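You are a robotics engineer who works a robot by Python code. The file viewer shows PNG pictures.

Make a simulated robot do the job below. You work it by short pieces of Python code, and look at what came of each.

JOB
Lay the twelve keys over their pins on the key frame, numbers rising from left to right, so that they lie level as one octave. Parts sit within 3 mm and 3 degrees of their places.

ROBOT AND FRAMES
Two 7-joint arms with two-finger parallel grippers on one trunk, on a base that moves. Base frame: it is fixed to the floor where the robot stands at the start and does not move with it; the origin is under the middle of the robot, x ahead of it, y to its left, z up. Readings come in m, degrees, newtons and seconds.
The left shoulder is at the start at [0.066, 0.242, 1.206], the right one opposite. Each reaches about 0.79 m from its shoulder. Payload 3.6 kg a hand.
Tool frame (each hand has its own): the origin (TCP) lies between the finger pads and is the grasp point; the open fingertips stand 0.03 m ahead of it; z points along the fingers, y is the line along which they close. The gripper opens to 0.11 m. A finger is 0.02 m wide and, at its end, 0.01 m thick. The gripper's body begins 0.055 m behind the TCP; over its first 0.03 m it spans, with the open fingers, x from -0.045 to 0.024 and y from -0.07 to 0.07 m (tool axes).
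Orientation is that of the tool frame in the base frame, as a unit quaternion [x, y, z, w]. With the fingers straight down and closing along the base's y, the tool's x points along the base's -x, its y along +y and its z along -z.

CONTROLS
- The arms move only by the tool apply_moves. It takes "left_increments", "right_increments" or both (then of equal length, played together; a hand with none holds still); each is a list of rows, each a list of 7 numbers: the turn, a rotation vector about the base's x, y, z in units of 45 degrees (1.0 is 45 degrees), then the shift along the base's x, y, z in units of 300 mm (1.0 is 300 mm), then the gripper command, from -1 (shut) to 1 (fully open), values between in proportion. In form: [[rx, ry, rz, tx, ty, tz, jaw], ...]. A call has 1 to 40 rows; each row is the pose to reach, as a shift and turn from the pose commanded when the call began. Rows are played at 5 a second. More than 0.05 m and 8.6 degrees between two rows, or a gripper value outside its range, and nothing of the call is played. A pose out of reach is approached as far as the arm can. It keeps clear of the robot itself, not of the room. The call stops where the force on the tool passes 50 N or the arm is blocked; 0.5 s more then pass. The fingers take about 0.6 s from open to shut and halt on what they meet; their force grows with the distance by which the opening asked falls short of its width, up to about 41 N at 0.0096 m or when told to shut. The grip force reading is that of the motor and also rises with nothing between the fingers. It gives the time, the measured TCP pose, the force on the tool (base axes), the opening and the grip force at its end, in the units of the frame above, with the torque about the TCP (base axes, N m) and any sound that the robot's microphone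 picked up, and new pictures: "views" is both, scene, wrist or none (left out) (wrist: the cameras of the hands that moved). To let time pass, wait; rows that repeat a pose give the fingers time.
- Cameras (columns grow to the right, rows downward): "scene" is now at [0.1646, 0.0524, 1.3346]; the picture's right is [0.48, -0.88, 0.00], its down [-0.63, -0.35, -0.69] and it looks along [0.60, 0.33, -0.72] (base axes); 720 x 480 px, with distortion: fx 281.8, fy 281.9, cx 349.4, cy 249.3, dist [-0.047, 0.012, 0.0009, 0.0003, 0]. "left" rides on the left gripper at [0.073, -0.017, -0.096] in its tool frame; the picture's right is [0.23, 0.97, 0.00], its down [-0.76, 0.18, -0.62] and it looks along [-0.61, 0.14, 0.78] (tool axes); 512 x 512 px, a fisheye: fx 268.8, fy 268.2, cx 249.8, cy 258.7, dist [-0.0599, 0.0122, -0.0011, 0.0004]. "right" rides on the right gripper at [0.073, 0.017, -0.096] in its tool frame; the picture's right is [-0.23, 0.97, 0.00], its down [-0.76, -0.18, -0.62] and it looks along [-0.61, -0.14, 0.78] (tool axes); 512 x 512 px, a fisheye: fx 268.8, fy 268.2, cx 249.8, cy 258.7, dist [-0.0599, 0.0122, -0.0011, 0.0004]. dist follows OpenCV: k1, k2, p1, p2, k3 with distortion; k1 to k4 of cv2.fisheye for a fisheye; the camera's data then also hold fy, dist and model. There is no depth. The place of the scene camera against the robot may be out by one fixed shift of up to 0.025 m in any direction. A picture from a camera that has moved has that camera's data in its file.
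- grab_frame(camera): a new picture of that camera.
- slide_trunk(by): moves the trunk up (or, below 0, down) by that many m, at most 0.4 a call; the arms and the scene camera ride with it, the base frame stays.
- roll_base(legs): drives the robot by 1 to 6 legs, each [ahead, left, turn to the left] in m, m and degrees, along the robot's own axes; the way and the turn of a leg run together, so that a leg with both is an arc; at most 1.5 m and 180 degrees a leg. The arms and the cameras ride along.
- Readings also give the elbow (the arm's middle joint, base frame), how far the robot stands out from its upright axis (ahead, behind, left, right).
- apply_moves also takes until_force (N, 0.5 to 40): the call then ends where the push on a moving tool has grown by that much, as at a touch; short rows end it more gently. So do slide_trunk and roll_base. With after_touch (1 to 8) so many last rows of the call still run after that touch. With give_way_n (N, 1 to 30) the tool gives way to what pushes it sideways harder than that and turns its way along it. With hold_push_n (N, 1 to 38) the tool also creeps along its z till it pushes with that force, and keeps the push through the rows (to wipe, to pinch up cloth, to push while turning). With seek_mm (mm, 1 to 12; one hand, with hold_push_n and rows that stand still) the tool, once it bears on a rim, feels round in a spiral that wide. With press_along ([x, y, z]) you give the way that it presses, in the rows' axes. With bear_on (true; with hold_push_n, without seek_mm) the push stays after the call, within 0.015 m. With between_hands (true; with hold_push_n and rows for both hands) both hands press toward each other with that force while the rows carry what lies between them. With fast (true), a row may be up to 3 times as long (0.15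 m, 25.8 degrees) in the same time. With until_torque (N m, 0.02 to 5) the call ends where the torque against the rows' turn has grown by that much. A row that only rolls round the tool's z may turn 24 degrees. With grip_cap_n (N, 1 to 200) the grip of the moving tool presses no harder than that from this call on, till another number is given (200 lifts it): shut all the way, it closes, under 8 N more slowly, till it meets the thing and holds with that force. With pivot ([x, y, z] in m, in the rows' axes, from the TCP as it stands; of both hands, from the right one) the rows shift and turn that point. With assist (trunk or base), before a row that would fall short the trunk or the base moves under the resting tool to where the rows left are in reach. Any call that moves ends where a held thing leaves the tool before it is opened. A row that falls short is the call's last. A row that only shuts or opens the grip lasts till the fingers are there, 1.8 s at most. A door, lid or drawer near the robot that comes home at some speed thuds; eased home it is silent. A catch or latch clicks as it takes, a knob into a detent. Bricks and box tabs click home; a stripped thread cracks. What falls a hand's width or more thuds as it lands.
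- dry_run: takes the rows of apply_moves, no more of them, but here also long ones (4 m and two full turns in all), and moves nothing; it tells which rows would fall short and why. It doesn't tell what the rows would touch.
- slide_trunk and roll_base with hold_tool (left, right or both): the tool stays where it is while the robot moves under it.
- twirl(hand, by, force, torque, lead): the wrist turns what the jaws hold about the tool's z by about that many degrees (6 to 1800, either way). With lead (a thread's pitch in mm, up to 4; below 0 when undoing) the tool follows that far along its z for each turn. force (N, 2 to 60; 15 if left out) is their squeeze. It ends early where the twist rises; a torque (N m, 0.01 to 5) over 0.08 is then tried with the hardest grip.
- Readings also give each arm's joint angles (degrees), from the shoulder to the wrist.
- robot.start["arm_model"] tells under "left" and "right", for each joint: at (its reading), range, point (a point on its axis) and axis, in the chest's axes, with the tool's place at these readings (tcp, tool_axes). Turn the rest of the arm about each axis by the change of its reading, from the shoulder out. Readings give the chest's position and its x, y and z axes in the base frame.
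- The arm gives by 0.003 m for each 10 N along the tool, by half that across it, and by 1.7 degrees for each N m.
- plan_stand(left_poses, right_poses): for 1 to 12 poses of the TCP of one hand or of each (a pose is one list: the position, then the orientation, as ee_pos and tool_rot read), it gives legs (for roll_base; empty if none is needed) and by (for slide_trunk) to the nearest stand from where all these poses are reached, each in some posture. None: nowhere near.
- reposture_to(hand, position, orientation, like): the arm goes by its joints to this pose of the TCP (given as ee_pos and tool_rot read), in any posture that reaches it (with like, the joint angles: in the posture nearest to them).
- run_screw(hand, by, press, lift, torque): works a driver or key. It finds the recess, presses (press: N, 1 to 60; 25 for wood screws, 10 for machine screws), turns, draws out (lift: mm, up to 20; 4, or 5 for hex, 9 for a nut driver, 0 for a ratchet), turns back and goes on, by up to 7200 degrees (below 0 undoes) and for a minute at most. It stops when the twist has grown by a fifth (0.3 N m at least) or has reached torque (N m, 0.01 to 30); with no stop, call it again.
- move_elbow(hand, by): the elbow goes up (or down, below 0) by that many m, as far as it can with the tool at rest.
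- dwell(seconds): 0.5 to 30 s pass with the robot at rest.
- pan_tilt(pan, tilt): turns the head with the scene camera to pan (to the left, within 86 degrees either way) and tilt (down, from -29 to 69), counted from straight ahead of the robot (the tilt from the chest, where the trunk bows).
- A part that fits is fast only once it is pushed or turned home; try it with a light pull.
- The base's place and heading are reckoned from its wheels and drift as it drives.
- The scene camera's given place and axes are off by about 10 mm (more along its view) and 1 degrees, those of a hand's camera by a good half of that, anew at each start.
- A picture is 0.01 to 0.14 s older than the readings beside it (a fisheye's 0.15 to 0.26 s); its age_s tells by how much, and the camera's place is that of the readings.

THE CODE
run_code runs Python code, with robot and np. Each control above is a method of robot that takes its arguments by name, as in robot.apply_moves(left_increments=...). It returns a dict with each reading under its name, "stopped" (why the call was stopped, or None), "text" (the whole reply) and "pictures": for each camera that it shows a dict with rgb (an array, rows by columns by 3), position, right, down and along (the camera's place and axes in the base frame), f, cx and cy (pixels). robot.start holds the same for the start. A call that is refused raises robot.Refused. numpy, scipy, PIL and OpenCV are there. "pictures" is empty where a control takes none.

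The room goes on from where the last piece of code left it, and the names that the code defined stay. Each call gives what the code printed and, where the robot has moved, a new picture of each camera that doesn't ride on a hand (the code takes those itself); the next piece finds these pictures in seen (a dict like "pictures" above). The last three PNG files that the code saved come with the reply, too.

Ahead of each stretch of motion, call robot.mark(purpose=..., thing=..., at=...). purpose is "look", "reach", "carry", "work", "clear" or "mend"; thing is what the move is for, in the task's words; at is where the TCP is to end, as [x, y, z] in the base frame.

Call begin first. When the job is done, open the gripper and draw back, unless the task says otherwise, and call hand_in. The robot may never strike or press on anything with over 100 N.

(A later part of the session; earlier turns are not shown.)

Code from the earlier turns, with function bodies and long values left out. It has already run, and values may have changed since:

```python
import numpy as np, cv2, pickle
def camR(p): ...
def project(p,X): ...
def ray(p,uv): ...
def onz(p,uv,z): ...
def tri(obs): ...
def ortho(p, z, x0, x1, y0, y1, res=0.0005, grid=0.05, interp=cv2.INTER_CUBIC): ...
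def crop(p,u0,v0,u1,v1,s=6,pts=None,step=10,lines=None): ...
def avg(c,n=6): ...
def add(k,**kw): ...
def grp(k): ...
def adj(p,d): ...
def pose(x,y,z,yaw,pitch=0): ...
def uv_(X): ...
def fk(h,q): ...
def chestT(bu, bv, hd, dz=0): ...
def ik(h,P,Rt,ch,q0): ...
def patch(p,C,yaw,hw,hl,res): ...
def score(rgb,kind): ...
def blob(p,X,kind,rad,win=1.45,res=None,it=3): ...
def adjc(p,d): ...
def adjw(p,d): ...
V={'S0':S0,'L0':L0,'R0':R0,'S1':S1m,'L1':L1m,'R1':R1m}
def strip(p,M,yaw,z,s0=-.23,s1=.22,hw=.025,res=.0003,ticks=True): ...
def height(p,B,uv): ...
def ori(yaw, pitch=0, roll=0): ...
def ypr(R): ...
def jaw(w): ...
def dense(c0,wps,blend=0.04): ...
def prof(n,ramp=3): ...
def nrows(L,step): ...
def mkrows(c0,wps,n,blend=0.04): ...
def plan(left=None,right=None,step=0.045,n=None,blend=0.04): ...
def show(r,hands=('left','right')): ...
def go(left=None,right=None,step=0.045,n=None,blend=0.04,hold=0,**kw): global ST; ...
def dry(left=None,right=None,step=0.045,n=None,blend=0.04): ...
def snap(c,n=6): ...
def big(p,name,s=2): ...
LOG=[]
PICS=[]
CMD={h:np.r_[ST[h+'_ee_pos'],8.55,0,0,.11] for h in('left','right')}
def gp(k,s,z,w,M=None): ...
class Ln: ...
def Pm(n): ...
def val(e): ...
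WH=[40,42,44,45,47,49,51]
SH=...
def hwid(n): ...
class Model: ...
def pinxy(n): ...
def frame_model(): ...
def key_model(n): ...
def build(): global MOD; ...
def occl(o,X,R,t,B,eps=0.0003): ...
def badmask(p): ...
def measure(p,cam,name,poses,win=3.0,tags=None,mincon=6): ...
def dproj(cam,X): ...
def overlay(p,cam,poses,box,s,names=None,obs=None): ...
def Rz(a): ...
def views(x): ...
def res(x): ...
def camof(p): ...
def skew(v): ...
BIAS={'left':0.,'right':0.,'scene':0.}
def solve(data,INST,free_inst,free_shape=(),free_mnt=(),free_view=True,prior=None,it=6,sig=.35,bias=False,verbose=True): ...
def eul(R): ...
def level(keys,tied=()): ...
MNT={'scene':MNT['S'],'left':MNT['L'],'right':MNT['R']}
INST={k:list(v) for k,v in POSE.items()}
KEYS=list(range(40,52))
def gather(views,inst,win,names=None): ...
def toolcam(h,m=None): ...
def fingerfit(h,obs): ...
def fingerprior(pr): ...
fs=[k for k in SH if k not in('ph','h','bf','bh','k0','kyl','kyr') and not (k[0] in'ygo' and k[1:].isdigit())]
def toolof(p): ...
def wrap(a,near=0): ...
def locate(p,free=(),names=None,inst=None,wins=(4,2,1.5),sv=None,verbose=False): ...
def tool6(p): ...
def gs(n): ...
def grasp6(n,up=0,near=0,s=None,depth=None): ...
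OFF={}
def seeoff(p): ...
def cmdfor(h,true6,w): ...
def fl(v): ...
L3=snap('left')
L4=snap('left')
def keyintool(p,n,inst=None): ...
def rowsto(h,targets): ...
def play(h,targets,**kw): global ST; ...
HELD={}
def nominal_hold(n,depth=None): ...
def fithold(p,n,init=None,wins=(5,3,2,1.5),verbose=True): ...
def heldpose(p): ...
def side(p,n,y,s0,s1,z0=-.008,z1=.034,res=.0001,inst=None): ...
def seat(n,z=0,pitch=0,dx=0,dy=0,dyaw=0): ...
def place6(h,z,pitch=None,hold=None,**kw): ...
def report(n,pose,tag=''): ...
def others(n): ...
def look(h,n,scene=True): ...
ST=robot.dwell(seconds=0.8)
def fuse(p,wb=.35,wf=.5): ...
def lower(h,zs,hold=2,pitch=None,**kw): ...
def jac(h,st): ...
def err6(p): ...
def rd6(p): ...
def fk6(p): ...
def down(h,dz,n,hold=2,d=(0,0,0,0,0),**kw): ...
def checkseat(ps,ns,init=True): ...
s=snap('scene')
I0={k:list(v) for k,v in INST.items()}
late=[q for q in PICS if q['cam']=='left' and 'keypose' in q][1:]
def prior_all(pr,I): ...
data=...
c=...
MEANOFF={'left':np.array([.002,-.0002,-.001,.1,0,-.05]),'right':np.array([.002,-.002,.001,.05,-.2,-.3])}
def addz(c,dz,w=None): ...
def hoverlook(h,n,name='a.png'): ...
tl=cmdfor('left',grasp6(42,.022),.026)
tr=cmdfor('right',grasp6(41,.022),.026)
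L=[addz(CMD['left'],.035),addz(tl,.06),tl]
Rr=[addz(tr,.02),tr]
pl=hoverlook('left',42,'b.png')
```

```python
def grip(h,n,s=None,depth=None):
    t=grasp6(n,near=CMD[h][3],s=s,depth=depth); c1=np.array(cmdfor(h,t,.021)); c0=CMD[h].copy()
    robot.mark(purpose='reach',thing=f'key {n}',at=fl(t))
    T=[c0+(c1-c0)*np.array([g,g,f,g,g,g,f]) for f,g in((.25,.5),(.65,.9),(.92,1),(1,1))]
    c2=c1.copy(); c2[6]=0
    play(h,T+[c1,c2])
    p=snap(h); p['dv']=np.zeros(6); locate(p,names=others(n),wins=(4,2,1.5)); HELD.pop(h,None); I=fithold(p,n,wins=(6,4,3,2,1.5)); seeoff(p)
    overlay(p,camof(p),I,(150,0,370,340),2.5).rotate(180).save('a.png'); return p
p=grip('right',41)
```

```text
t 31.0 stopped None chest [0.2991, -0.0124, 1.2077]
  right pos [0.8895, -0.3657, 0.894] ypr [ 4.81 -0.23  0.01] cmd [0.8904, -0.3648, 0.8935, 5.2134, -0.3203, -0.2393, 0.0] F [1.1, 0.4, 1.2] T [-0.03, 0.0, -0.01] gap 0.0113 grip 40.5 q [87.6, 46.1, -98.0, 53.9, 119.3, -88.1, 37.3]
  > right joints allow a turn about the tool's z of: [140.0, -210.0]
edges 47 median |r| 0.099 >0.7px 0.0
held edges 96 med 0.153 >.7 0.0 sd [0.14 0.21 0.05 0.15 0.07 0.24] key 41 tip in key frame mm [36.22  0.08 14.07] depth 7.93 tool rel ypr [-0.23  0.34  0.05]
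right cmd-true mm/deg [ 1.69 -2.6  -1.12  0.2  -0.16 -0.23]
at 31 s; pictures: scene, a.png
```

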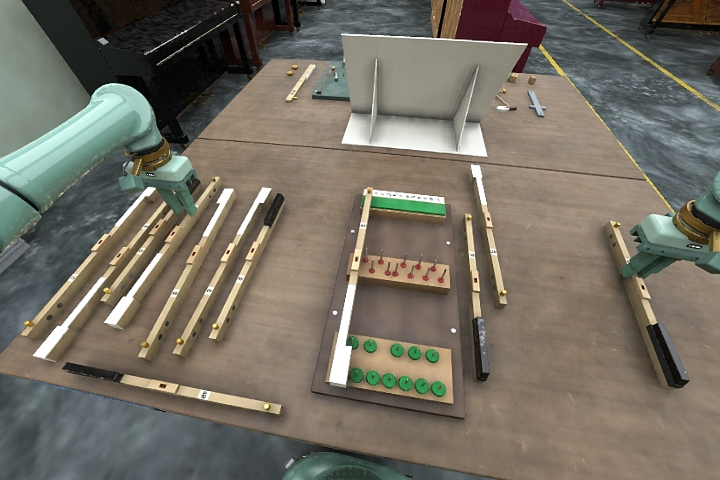

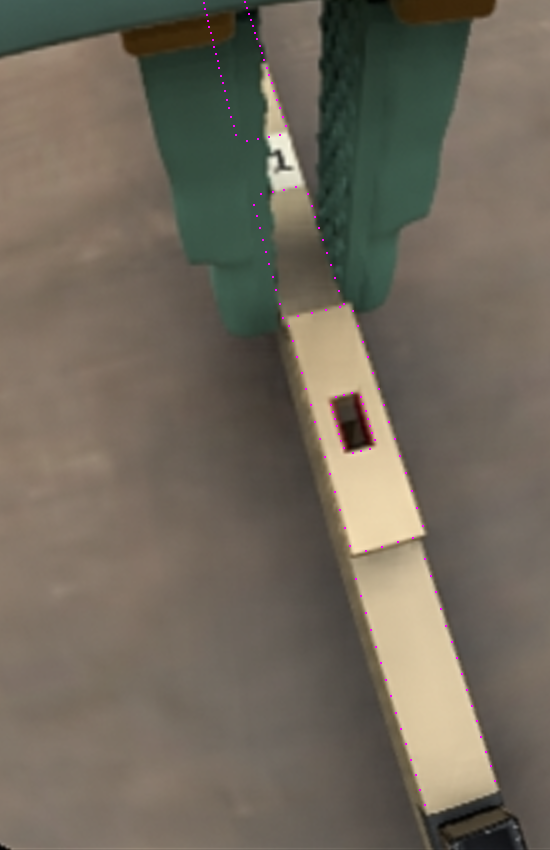

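```python
def carry(h,n,via=(),z=41,lift=.085,step=.04,check=True):
    OFF[h]=MEANOFF[h].copy(); th=cmdfor(h,place6(h,z),0)
    W=[addz(CMD[h],lift)]+list(via)+[addz(th,.028),th]
    rows,_=plan(**{h:W},step=step); r=robot.dry_run(**rows)
    if 'every row is in reach' not in r['text']: print(r['text']); return
    robot.mark(purpose='carry',thing=f'key {n}',at=fl(th))
    go(**{h:W},step=step,hold=3)
    return see(h,n)
SB=np.array([-.3,-.42,-.6])   # scene camera's bias: x, y at the balance pin, y at the front pin
def fuse(p,wb=.2,wf=.4):
    h=p['cam']; n=p['hold'][0]; R,t=p['keypose']; RF=INST['F'][0]
    if 'scene' in p:
        eb,ef,_=p['err']; sb_,sf,_=p['scene']['err']; db=(sb_-eb-[SB[0],SB[1],0])*[wb,wb,0]; df=(sf[1]-SB[2]-ef[1])*wf; L=177.3 if n in WH else 153.2
        R=Rz(np.degrees((db[1]-df)/L))@R; t=t+RF@db/1000
    Rt,tt=toolof(p); HELD[h]=(n,Rt.T@R,Rt.T@(t-tt)); INST[n]=[R,t]; p['fused']=report(n,[R,t],'fused'); return p['fused']
def see(h,n,pics=True):
    p=look(h,n); fuse(p); print('err6',err6(p).round(2))
    if pics:
        overlay(p,camof(p),INST,(0,0,512,340),2.5,names=['F',n]).rotate(180).save('a.png')
        overlay(p['scene'],camof(p['scene']),INST,(300,180,480,410),4,names=[n]).save('b.png')
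    return p
p=carry('right',41)
```

```text
t 35.8 stopped None chest [0.2977, -0.0112, 1.2077]
  right pos [0.7577, 0.13, 0.9751] ypr [11.25  2.53 -0.02] cmd [0.7584, 0.1271, 0.975, 11.5412, 2.3357, -0.2383, 0.0] F [-1.1, 0.6, -1.6] T [-0.02, 0.03, -0.01] gap 0.0113 grip 41.1 q [99.6, -6.3, -102.5, 61.3, 124.2, -94.4, 92.6]
  > right joints allow a turn about the tool's z of: [100.0, -270.0]
edges 251 median |r| 0.12 >0.7px 0.024
held edges 97 med 0.147 >.7 0.0 sd [0.14 0.21 0.05 0.16 0.07 0.23] key 41 tip in key frame mm [36.14  0.05 14.08] depth 7.92 tool rel ypr [-0.1   0.23  0.06]
right cmd-true mm/deg [ 2.2  -2.9   0.66  0.23 -0.32 -0.18]
  frame edges 251 dv [ 0.05 -0.21 -0.04 -1.33  0.95 -0.28]
hand cam 41 balance [ 0.19  1.05 41.2 ] front [ 0.33  1.89 34.71] back [ 0.03  0.08 48.69] ypr [-0.31  2.42 -0.13]
edges 542 median |r| 0.102 >0.7px 0.011
scene(81) 41 balance [ 0.26  0.27 41.23] front [ 0.41  0.86 34.63] back [ 0.1  -0.42 48.84] ypr [-0.22  2.46 -0.13]
fused 41 balance [ 0.26  0.98 41.2 ] front [ 0.4   1.72 34.71] back [ 0.1   0.12 48.69] ypr [-0.28  2.42 -0.13]
err6 [-2.2   2.9  -0.66  0.24 -0.27 -0.23]
at 36 s; pictures: scene, a.png, b.png
```

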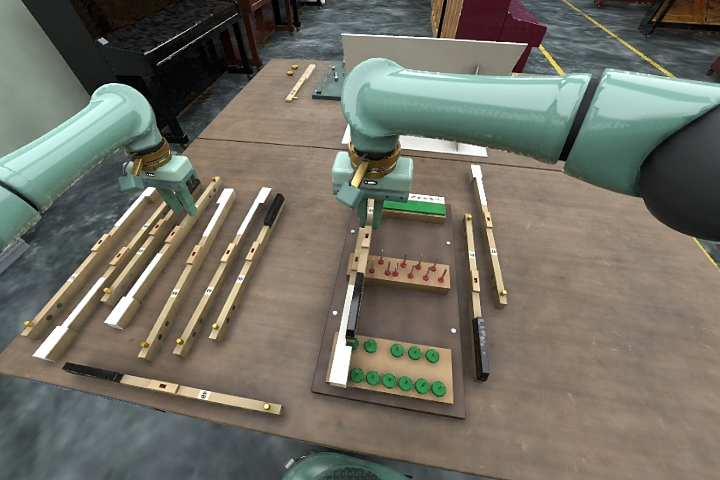

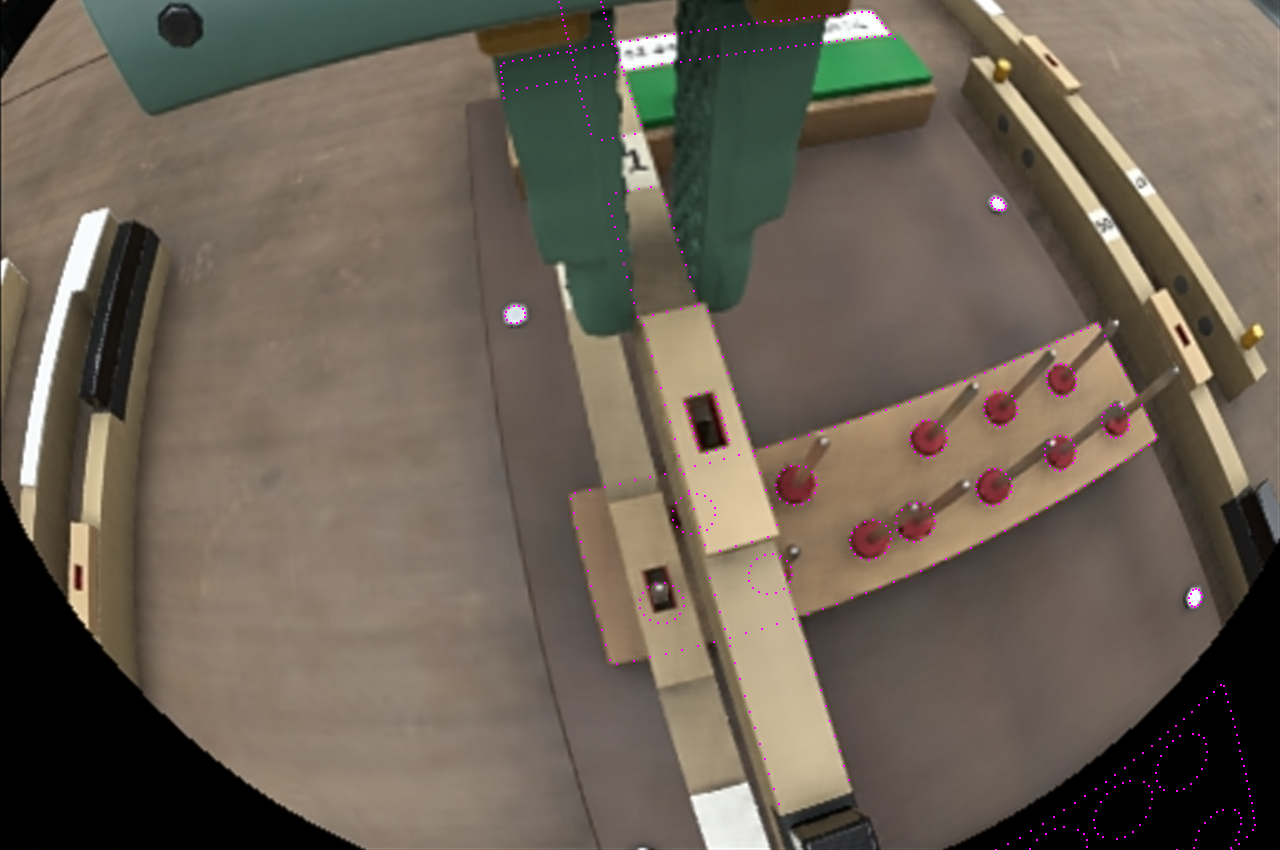

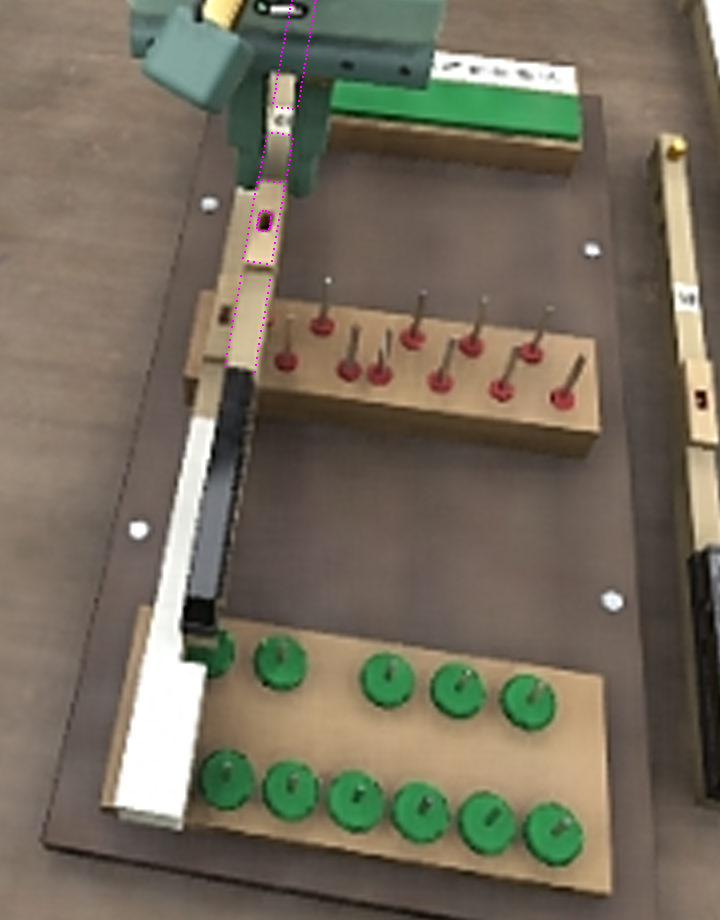

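```python
def nudge(h,p,z,gy=1.,gyaw=.8,gx=1.,bias=(0,0,0),n=None,dpitch=0,droll=0,hold=2,first=False,pics=True,**kw):
    """down to height z (mm, at the balance pin), taking out the measured errors; bias: aim x, y, y at the front"""
    k=p['hold'][0]; eb,ef,_=p['fused']; L=177.3 if k in WH else 153.2; s=gs(k)*1000
    dx=-(eb[0]-bias[0])*gx; db=-(eb[1]-bias[1])*gy; dyaw=np.degrees(((ef[1]-bias[2])-(eb[1]-bias[1]))/L)*gyaw
    dy=db+np.radians(dyaw)*s; dz=eb[2]-z-np.radians(dpitch)*s
    n=n or max(2,int(np.ceil(dz/4))+1); c=CMD[h].copy(); RF=INST['F'][0]
    fz=prof(n,2) if n>2 else np.array([.5,1]); fc=np.minimum(1,np.arange(1,n+1)/(1 if first else 2))
    T=[c+np.r_[RF@np.array([dx*g,dy*g,-dz*f])/1000,dyaw*g,dpitch*g,droll*g,0] for f,g in zip(fz,fc)]
    print('nudge dx,dy,dz,dyaw',np.round([dx,dy,dz,dyaw],2))
    robot.mark(purpose='carry',thing=f'key {k}',at=fl(T[-1]))
    z0=ST[h+'_ee_pos'][2]; r=play(h,T+[T[-1]]*hold,**kw)
    if r['stopped']: CMD[h][2]=max(T[-1][2],c[2]+r[h+'_ee_pos'][2]-z0)
    return see(h,k,pics)
p=nudge('right',p,37,pics=False)
```

```text
nudge dx,dy,dz,dyaw [-0.26 -0.84  4.2   0.22]
t 36.9 stopped None chest [0.2977, -0.0112, 1.2077]
  right pos [0.7588, 0.1274, 0.9714] ypr [11.83  2.42 -0.02] cmd [0.7584, 0.1263, 0.9708, 11.7627, 2.3357, -0.2383, 0.0] F [0.5, 0.3, -0.4] T [-0.01, 0.01, 0.0] gap 0.0113 grip 40.8 q [99.0, -6.0, -102.5, 61.4, 123.6, -94.0, 91.9]
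  > right joints allow a turn about the tool's z of: [100.0, -270.0]
edges 248 median |r| 0.12 >0.7px 0.008
held edges 97 med 0.127 >.7 0.0 sd [0.14 0.2  0.05 0.16 0.07 0.23] key 41 tip in key frame mm [36.17  0.05 14.02] depth 7.98 tool rel ypr [-0.07  0.28  0.06]
right cmd-true mm/deg [ 1.71 -2.01  0.75 -0.01 -0.23 -0.19]
  frame edges 248 dv [-0.05 -0.17 -0.03 -1.5   1.52 -0.85]
hand cam 41 balance [ 0.1  -1.01 37.05] front [ 0.22 -1.36 30.95] back [-0.04 -0.61 44.11] ypr [ 0.13  2.28 -0.11]
edges 540 median |r| 0.105 >0.7px 0.006
scene(89) 41 balance [ 0.01 -1.71 37.06] front [ 0.14 -2.69 30.89] back [-0.14 -0.57 44.19] ypr [ 0.37  2.31 -0.12]
fused 41 balance [ 0.14 -1.07 37.05] front [ 0.27 -1.65 30.95] back [ 0.   -0.39 44.11] ypr [ 0.22  2.28 -0.11]
err6 [-1.71  2.01 -0.75  0.23 -0.18  0.02]
at 37 s; pictures: scene
```

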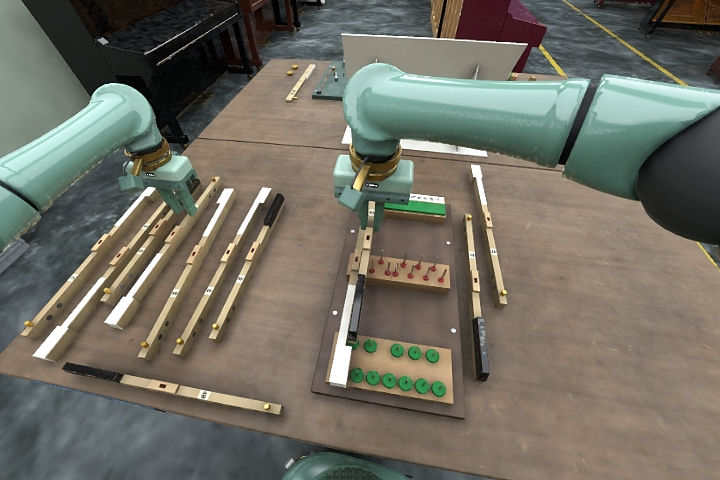

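```python
c=CMD['right'].copy(); RF=INST['F'][0]
T=[c+np.r_[RF@np.array([0,.7,-dz])/1000,-.05,0,0,0] for dz in(0.2,1,3,5.5,8,9,9,9)]
z0=ST['right_ee_pos'][2]; r=play('right',T,until_force=4)
if r['stopped']: CMD['right'][2]=max(T[-1][2],c[2]+r['right_ee_pos'][2]-z0)
p=see('right',41)
```

```text
t 38.5 stopped stopped in row 5 (right hand): the force on the tool changed by as much as was asked; the commanded pose now lies on the row's line, as far along as the tool got chest [0.2976, -0.0108, 1.2077]
  right pos [0.7569, 0.1271, 0.9663] ypr [11.47  2.35  0.46] cmd [0.7582, 0.1269, 0.9618, 11.7127, 2.3357, -0.2383, 0.0] F [0.3, 2.4, 0.5] T [0.1, 0.05, -0.1] gap 0.0113 grip 41.0 q [98.6, -5.6, -102.5, 62.0, 123.0, -93.3, 92.2]
  > right joints allow a turn about the tool's z of: [100.0, -270.0]
  > stopped in row 5 (right hand): the force on the tool changed by as much as was asked; the commanded pose now lies on the row's line, as far along as the tool got
edges 245 median |r| 0.116 >0.7px 0.008
held edges 97 med 0.133 >.7 0.0 sd [0.14 0.21 0.04 0.16 0.07 0.23] key 41 tip in key frame mm [36.19  0.03 13.98] depth 8.02 tool rel ypr [-0.04  0.33  0.05]
right cmd-true mm/deg [ 2.85 -1.12 -0.84  0.24 -0.1  -0.7 ]
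  frame edges 245 dv [-0.01 -0.23  0.03 -0.31 -0.44 -0.44]
hand cam 41 balance [-1.32 -0.35 33.68] front [-1.22  0.21 28.04] back [-1.44 -0.98 40.2 ] ypr [-0.21  2.11  0.4 ]
edges 543 median |r| 0.103 >0.7px 0.006
scene(91) 41 balance [-1.54 -0.92 33.68] front [-1.44 -1.67 28.01] back [-1.67 -0.06 40.23] ypr [0.28 2.12 0.39]
fused 41 balance [-1.31 -0.38 33.68] front [-1.2  -0.3  28.04] back [-1.43 -0.46 40.2 ] ypr [-0.03  2.11  0.4 ]
err6 [-2.85  1.12  0.84  0.7   0.04 -0.21]
at 38 s; pictures: scene, a.png, b.png
```

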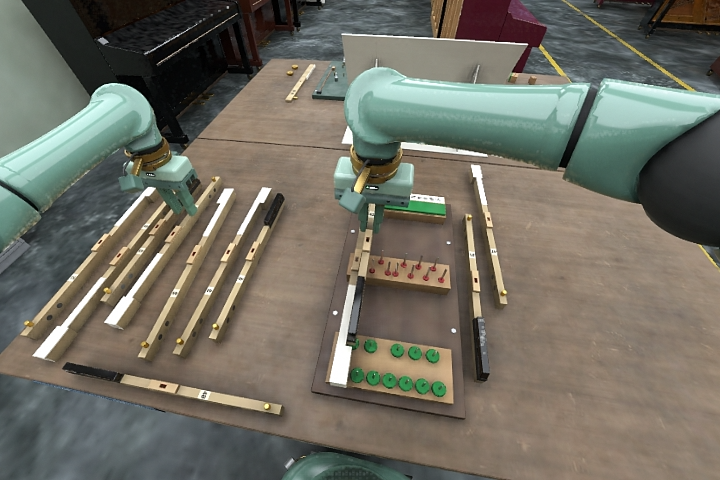

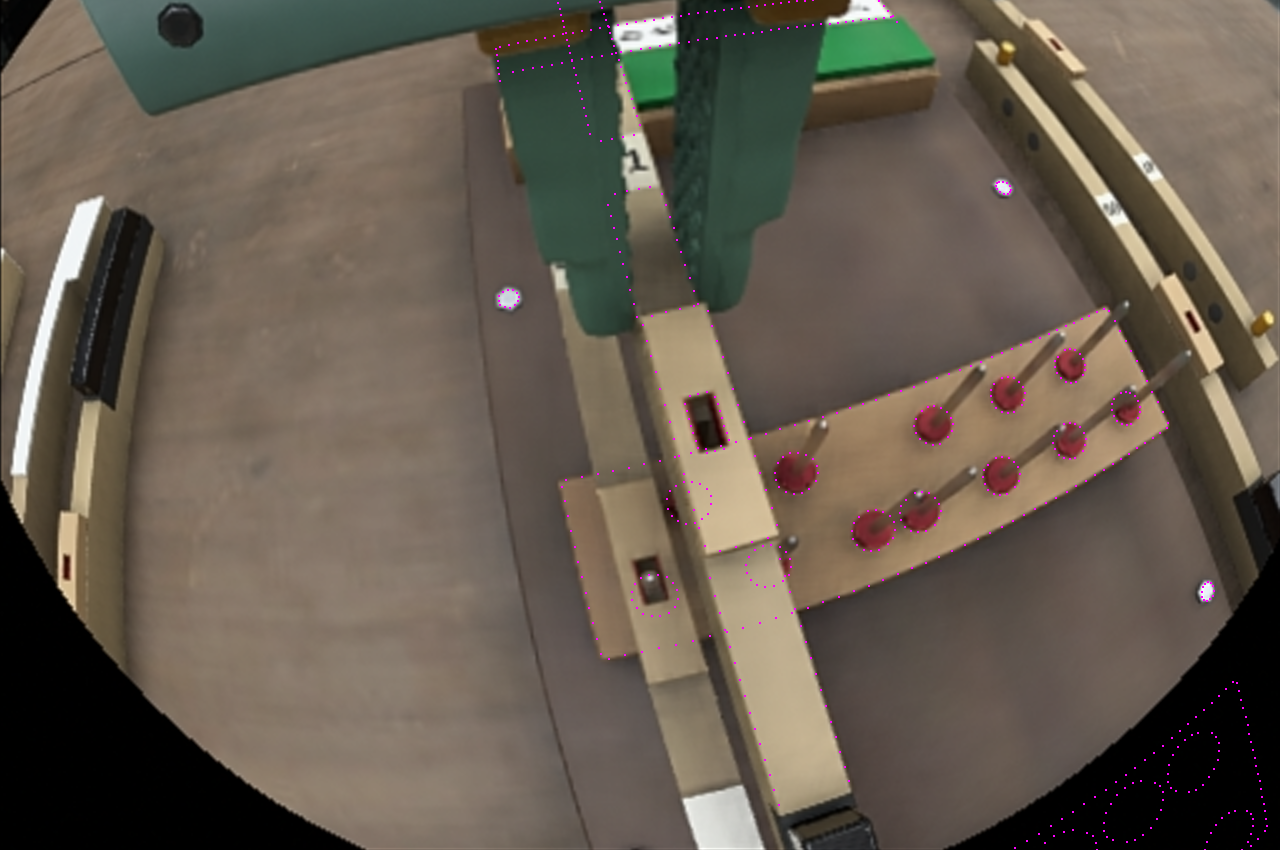

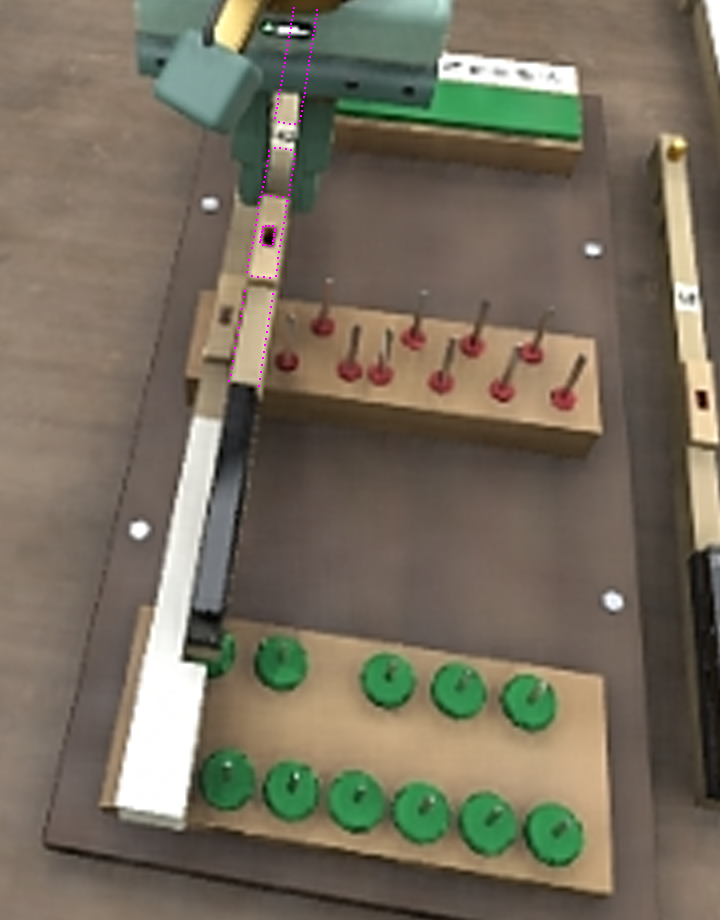

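```python
def slide(h,p,z,d=(0,0,0),step=3.5,hold=2,pics=True,dpitch=0,**kw):
    k=p['hold'][0]; dz=p['fused'][0][2]-z; n=max(2,int(np.ceil(dz/step))+1); c=CMD[h].copy(); RF=INST['F'][0]
    fz=prof(n,2) if n>2 else np.array([.4,1]); fc=np.minimum(1,np.arange(1,n+1)/1.5)
    T=[c+np.r_[RF@np.array([d[0]*g,d[1]*g,-dz*f])/1000,d[2]*g,dpitch*g,0,0] for f,g in zip(fz,fc)]
    robot.mark(purpose='carry',thing=f'key {k}',at=fl(T[-1]))
    z0=ST[h+'_ee_pos'][2]; r=play(h,T+[T[-1]]*hold,**kw)
    if r['stopped']: CMD[h][2]=max(T[-1][2],c[2]+r[h+'_ee_pos'][2]-z0)
    RF=INST['F'][0]; print('force in frame',(RF.T@r[h+'_force']).round(1),'torque',(RF.T@r[h+'_ft_torque']).round(2))
    return see(h,k,pics)
_fuse=fuse
def fuse(p): return _fuse(p,.2,.4) if p['hold'][0] in WH else _fuse(p,.1,.1)
CMD['right'][2]=0.9661
p=slide('right',p,16,d=(1.0,1.2,0),until_force=7)
```

```text
t 40.4 stopped None chest [0.2974, -0.0109, 1.2077]
  right pos [0.7574, 0.1284, 0.9502] ypr [11.36  2.08  0.02] cmd [0.7589, 0.1283, 0.9484, 11.7127, 2.3357, -0.2383, 0.0] F [-1.3, 1.8, 0.2] T [0.07, 0.14, -0.05] gap 0.0113 grip 41.1 q [96.6, -6.6, -103.1, 59.9, 121.6, -92.4, 91.1]
  > right joints allow a turn about the tool's z of: [100.0, -270.0]
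force in frame [-0.9  2.   0.2] torque [ 0.1   0.12 -0.05]
edges 219 median |r| 0.148 >0.7px 0.014
held edges 97 med 0.164 >.7 0.0 sd [0.14 0.21 0.05 0.16 0.07 0.24] key 41 tip in key frame mm [36.26  0.03 13.91] depth 8.09 tool rel ypr [0.04 0.47 0.07]
right cmd-true mm/deg [ 2.3  -0.5  -1.61  0.38  0.14 -0.3 ]
  frame edges 219 dv [-0.04 -0.21  0.05 -0.96 -0.07  0.12]
hand cam 41 balance [-0.21 -0.04 17.44] front [-0.14  1.08 12.84] back [-0.3  -1.33 22.75] ypr [-0.42  1.72 -0.  ]
edges 546 median |r| 0.099 >0.7px 0.011
scene(97) 41 balance [-0.74 -0.78 17.45] front [-0.67 -0.48 12.77] back [-0.83 -1.12 22.86] ypr [-0.11  1.75 -0.01]
fused 41 balance [-0.24 -0.07 17.44] front [-0.16  0.98 12.84] back [-0.32 -1.29 22.75] ypr [-0.39  1.72 -0.  ]
err6 [-2.3   0.5   1.61  0.27  0.2  -0.37]
at 40 s; pictures: scene, a.png, b.png
```

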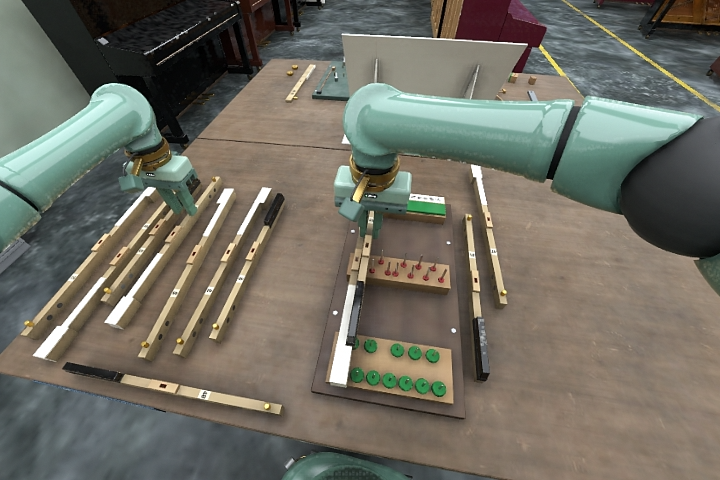

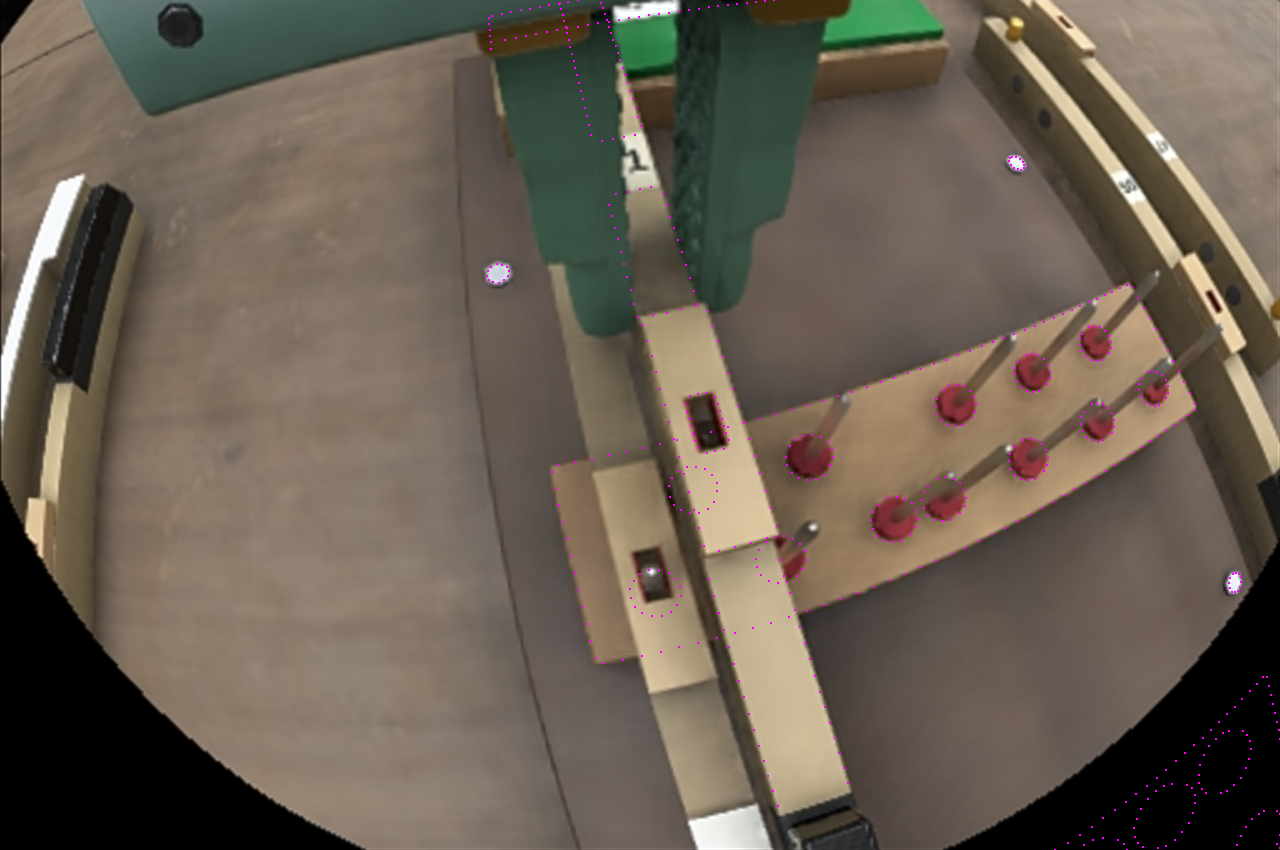

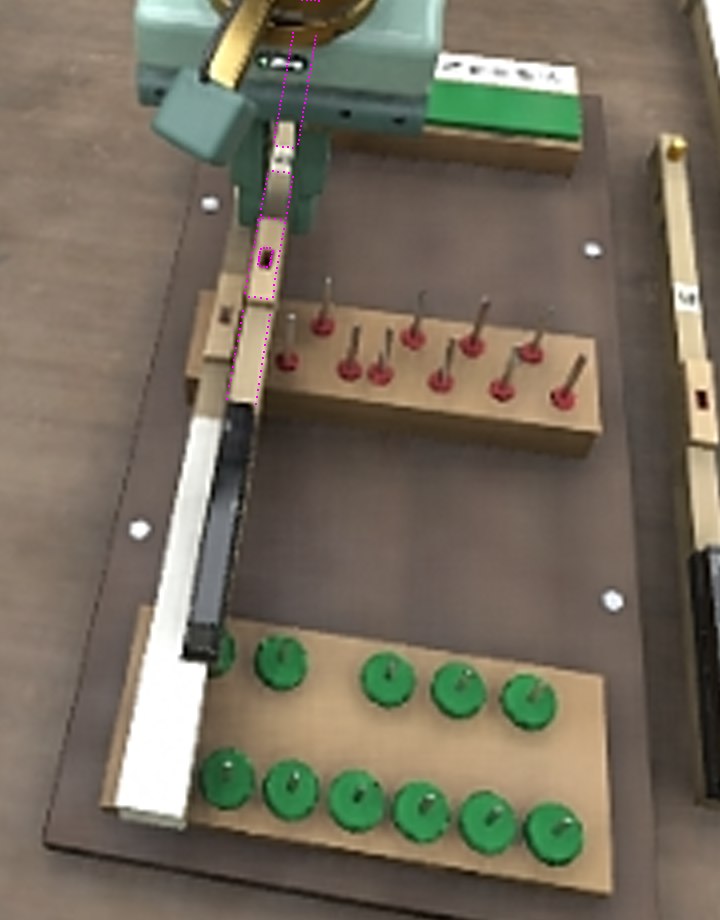

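```python
def fingergap(p):
    R,t=toolof(p); RF,tF=INST['F']; z=min((RF.T@(t+R@[sx*.0097,sy*.011,.03]-tF))[2] for sx in(-1,1) for sy in(-1,1))*1000
    print('fingertip above seated tops',round(z-22.1,2)); return z-22.1
c=CMD['right'].copy(); RF=INST['F'][0]
T=[c+np.r_[RF@np.array([0,.95,-dz])/1000,.25,.25,0,0] for dz in(0.8,2.5,5,7.5,9.2,9.2,9.2)]
robot.mark(purpose='carry',thing='key 41',at=fl(T[-1]))
z0=ST['right_ee_pos'][2]; r=play('right',T,until_force=7)
if r['stopped']: CMD['right'][2]=max(T[-1][2],c[2]+r['right_ee_pos'][2]-z0)
print((RF.T@r['right_force']).round(1),(RF.T@r['right_ft_torque']).round(2))
p=see('right',41); fingergap(p)
```

```text
t 42.0 stopped None chest [0.2986, -0.0117, 1.2086]
  right pos [0.7572, 0.1271, 0.9434] ypr [11.72  2.86 -0.18] cmd [0.7588, 0.1292, 0.9392, 11.9627, 2.5857, -0.2383, 0.0] F [-2.1, -0.2, 4.2] T [0.03, 0.2, -0.06] gap 0.0113 grip 40.7 q [95.8, -6.8, -103.5, 60.0, 119.9, -91.4, 90.9]
  > right joints allow a turn about the tool's z of: [100.0, -270.0]
[-2.1  0.2  4.2] [ 0.07  0.19 -0.06]
edges 212 median |r| 0.123 >0.7px 0.019
held edges 97 med 0.147 >.7 0.0 sd [0.14 0.21 0.05 0.17 0.07 0.23] key 41 tip in key frame mm [36.22  0.06 14.01] depth 7.99 tool rel ypr [0.09 0.42 0.09]
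right cmd-true mm/deg [ 2.78  0.23 -2.76  0.28 -0.38 -0.09]
  frame edges 212 dv [ 0.09 -0.19 -0.03 -2.33 -0.73 -0.94]
hand cam 41 balance [-0.16 -0.08  8.79] front [-0.01  0.24  1.96] back [-0.34 -0.46 16.69] ypr [-0.12  2.55 -0.24]
edges 544 median |r| 0.107 >0.7px 0.006
scene(97) 41 balance [-0.19 -0.71  8.8 ] front [-0.04 -1.12  1.9 ] back [-0.37 -0.24 16.77] ypr [ 0.15  2.58 -0.25]
fused 41 balance [-0.14 -0.1   8.79] front [0.02 0.17 1.96] back [-0.31 -0.42 16.69] ypr [-0.1   2.55 -0.24]
err6 [-2.78 -0.23  2.76  0.16 -0.36 -0.27]
fingertip above seated tops 1.77
at 42 s; pictures: scene, a.png, b.png
```

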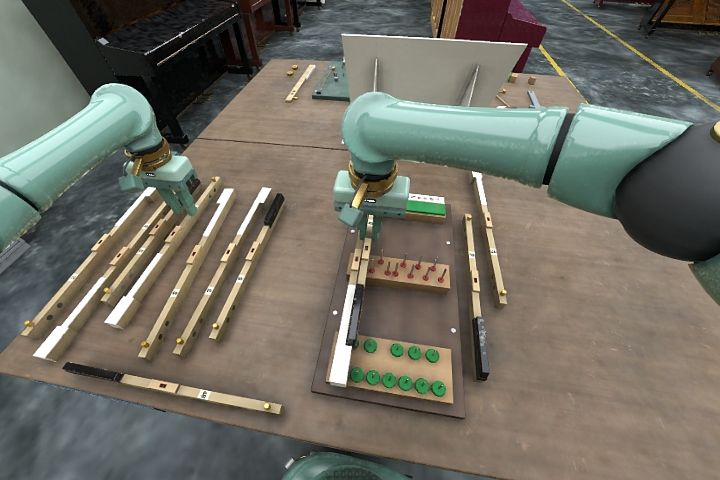

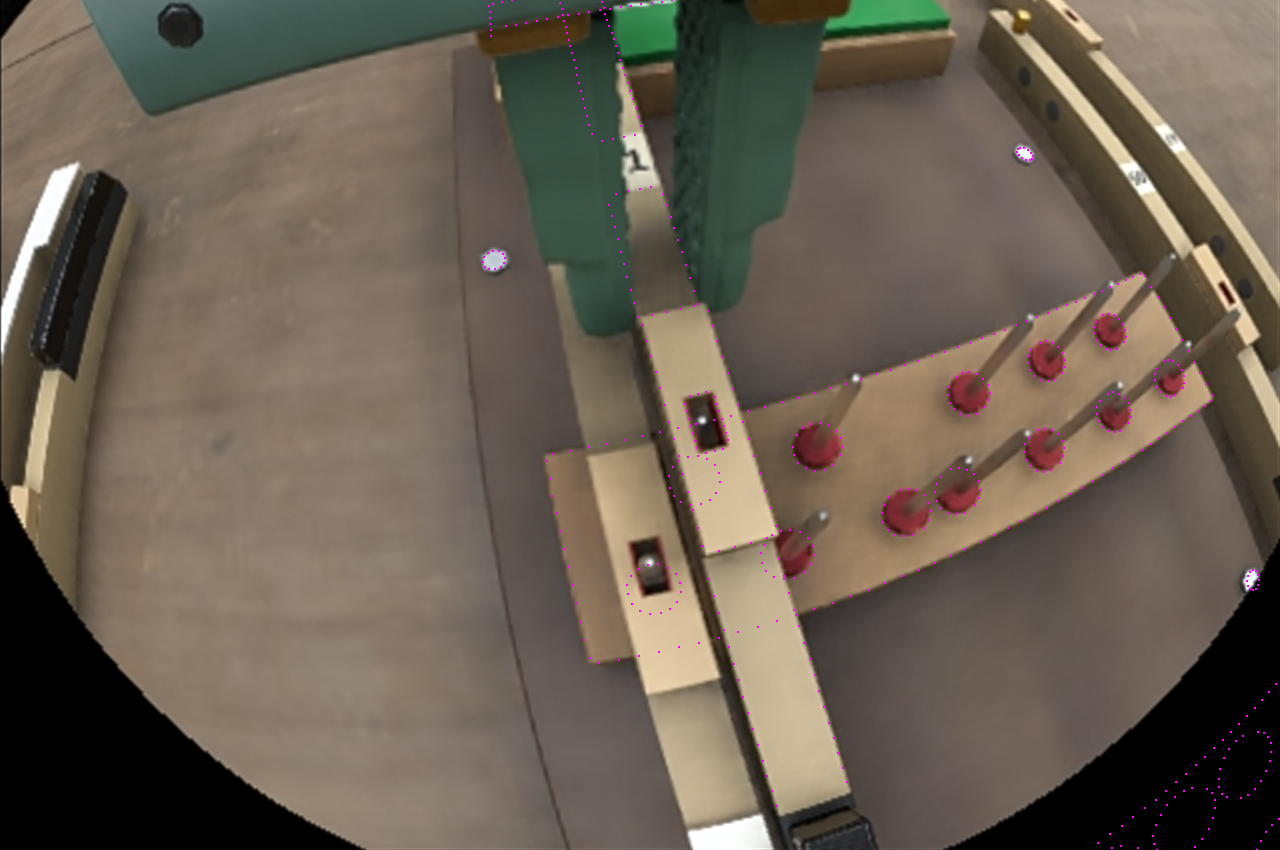

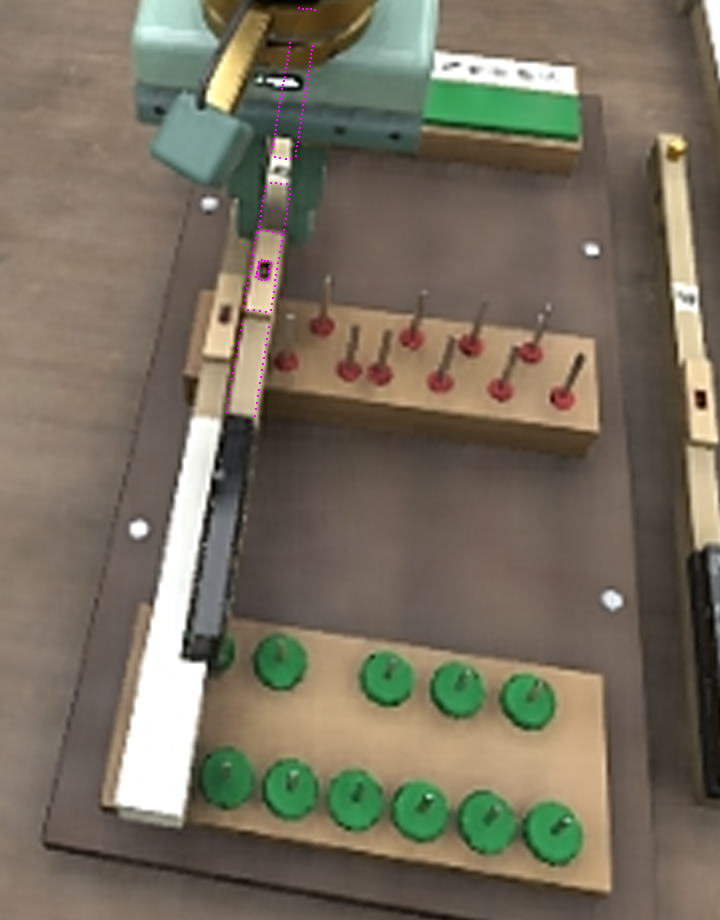

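```python
def release(h,W,step=.045,right=None,left=None,hold=0,w=.019):
    """open in place, then straight up and on along the waypoints W, all in one call"""
    global ST
    c0=CMD[h].copy(); c1=c0.copy(); c1[6]=w
    first=rowsto(h,[c1]); CMD[h]=c1
    rows,WW=plan(**{h:W},step=step); rows=first+rows[h+'_increments']; rows+=[rows[-1]]*hold
    d=robot.dry_run(**{h+'_increments':rows})
    if 'every row is in reach' not in d['text']: CMD[h]=c0; print(len(rows),d['text']); return False
    r=robot.apply_moves(**{h+'_increments':rows}); ST=r; CMD[h]=np.array(W[-1],float); HELD.pop(h,None)
    LOG.append(({h:W},{}, {k:v for k,v in r.items() if k!='pictures'})); show(r,[h]); return True
park=[.886,-.167,1.0,192.5,0,0,.026]
robot.mark(purpose='clear',thing='key 41',at=fl(park))
release('right',[addz(CMD['right'],.055,.021),park])
def seatcheck(ns,extra=()):
    s=snap('scene'); s['dv']=np.zeros(6); checkseat([s]+list(extra),ns)
    overlay(s,camof(s),INST,(300,180,480,410),4.5,names=ns).save('b.png'); return s
s=seatcheck([40,41])
```

```text
t 48.8 stopped None chest [0.2976, -0.0115, 1.2088]
  right pos [0.8846, -0.1663, 1.0002] ypr [-167.37    0.24    0.09] cmd [0.886, -0.167, 1.0, 192.5, 0.0, 0.0, 0.026] F [0.9, 0.6, 0.3] T [-0.01, 0.03, 0.01] gap 0.0254 grip 0.1 q [82.4, 27.9, -63.3, 64.4, 114.5, -127.0, -107.6]
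  > right joints allow a turn about the tool's z of: [310.0, -70.0]
edges 584 median |r| 0.095 >0.7px 0.002
seated 40 balance [-0.06 -0.14  1.3 ] front [-0.06 -0.28  1.38] back [-0.06  0.03  1.2 ] ypr [ 0.05 -0.03  0.11]
seated 41 balance [ 7.96 -0.01 -8.49] front [  8.     0.33 -11.77] back [ 7.92 -0.4  -4.7 ] ypr [-0.13  1.23  0.07]
at 49 s; pictures: scene, b.png
```

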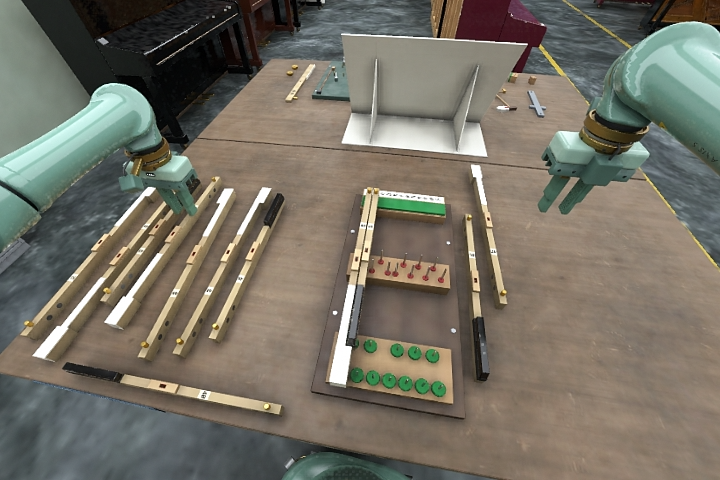

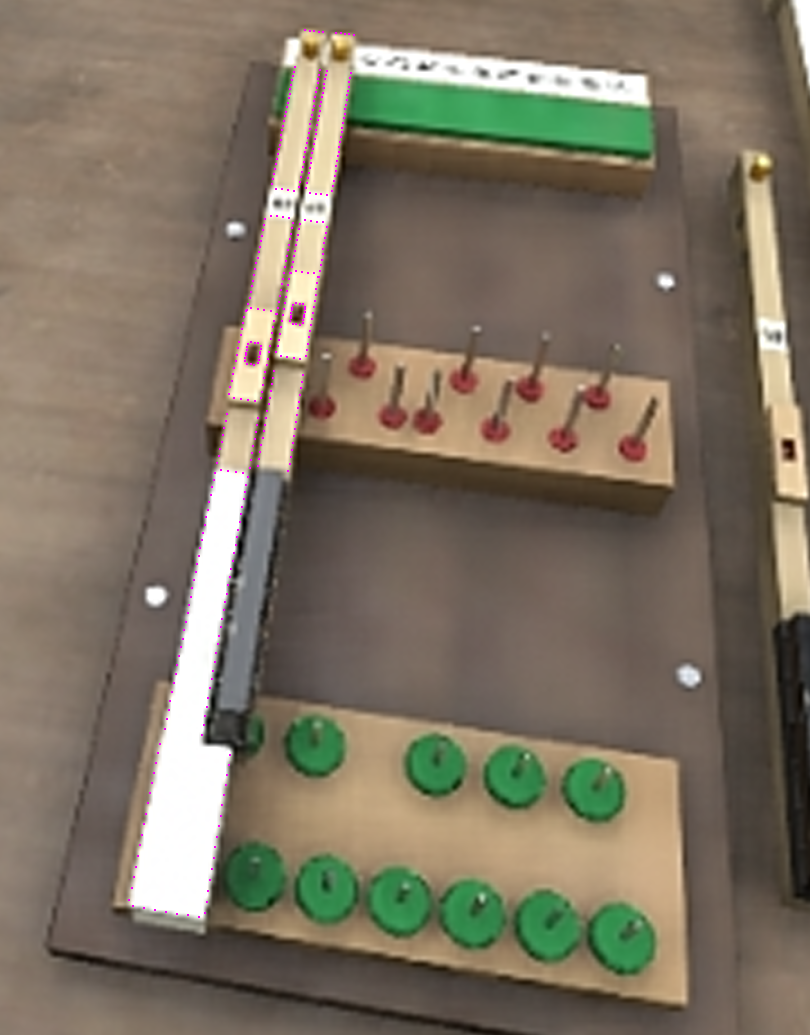

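```python
def checkseat(ps,ns,init=True):
    for n in ns:
        if init: INST[n]=seat(n,0,0)
    for p in ps: p.setdefault('dv',np.zeros(6)); locate(p,names=['F'],wins=(4,2,1.5))
    RF=INST['F'][0]
    for win in(4,2.5,1.5):
        data=gather(ps,INST,win,ns)
        def prior(pr,I):
            for n in ns:
                R,t=I[n]; ay=RF[:,1]; pr(float(R[:,2]@ay),{(('I',n),j):np.cross(R[:,2],ay)[j] for j in range(3)},np.radians(.3))
                pr(float((t-seat(n)[1])@RF[:,0]),{(('I',n),3+j):RF[j,0] for j in range(3)},.0004)
        sd=solve(data,INST,ns,free_view=False,prior=prior,verbose=False)
    for n in ns: report(n,INST[n],'seated')
q=snap('right'); s=seatcheck([40,41],[q]); overlay(q,camof(q),INST,(0,0,512,340),2.5,names=['F',40,41]).save('c.png')
INST[40]=seat(40);INST[41]=seat(41)
pl=hoverlook('left',42,'a.png')
p=grip('left',42)
```

```text
edges 583 median |r| 0.096 >0.7px 0.0
edges 208 median |r| 0.166 >0.7px 0.043
seated 40 balance [ 0.11 -0.08  0.93] front [ 0.12 -0.43  0.58] back [0.1  0.3  1.37] ypr [ 0.11  0.13 -0.37]
seated 41 balance [-0.07 -0.63  0.82] front [-0.07 -0.75  0.87] back [-0.07 -0.5   0.75] ypr [ 0.04 -0.02 -0.18]
edges 951 median |r| 0.165 >0.7px 0.005
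left cmd-true mm/deg [ 2.48  1.32 -1.78 -0.3   0.55 -0.18]
key 42 [0.6501 0.5227 0.8485] [10.63  0.   -0.  ] edges 173 med 0.14 >.7 0.02
key 42 tip in key frame mm [56.86 -1.35 36.97] depth -14.97 tool rel ypr [ 0.43 -0.55  0.13]
t 50.4 stopped None chest [0.2976, -0.0115, 1.2088]
  left pos [0.7093, 0.5343, 0.892] ypr [10.44 -0.22  0.13] cmd [0.7096, 0.5348, 0.8907, 10.332, 0.5473, -0.1842, 0.0] F [0.5, 0.3, -0.4] T [0.0, -0.03, -0.03] gap 0.0114 grip 40.9 q [60.3, 52.0, -48.5, 64.6, 100.9, -109.3, 41.8]
  > left joints allow a turn about the tool's z of: [210.0, -130.0]
edges 593 median |r| 0.18 >0.7px 0.0
held edges 115 med 0.189 >.7 0.02 sd [0.14 0.18 0.04 0.08 0.07 0.17] key 42 tip in key frame mm [58.23  0.21 13.15] depth 8.85 tool rel ypr [ 0.05 -0.45  0.04]
left cmd-true mm/deg [ 1.72  2.3  -1.27 -0.23  0.76 -0.38]
at 50 s; pictures: scene, b.png, c.png, a.png
```

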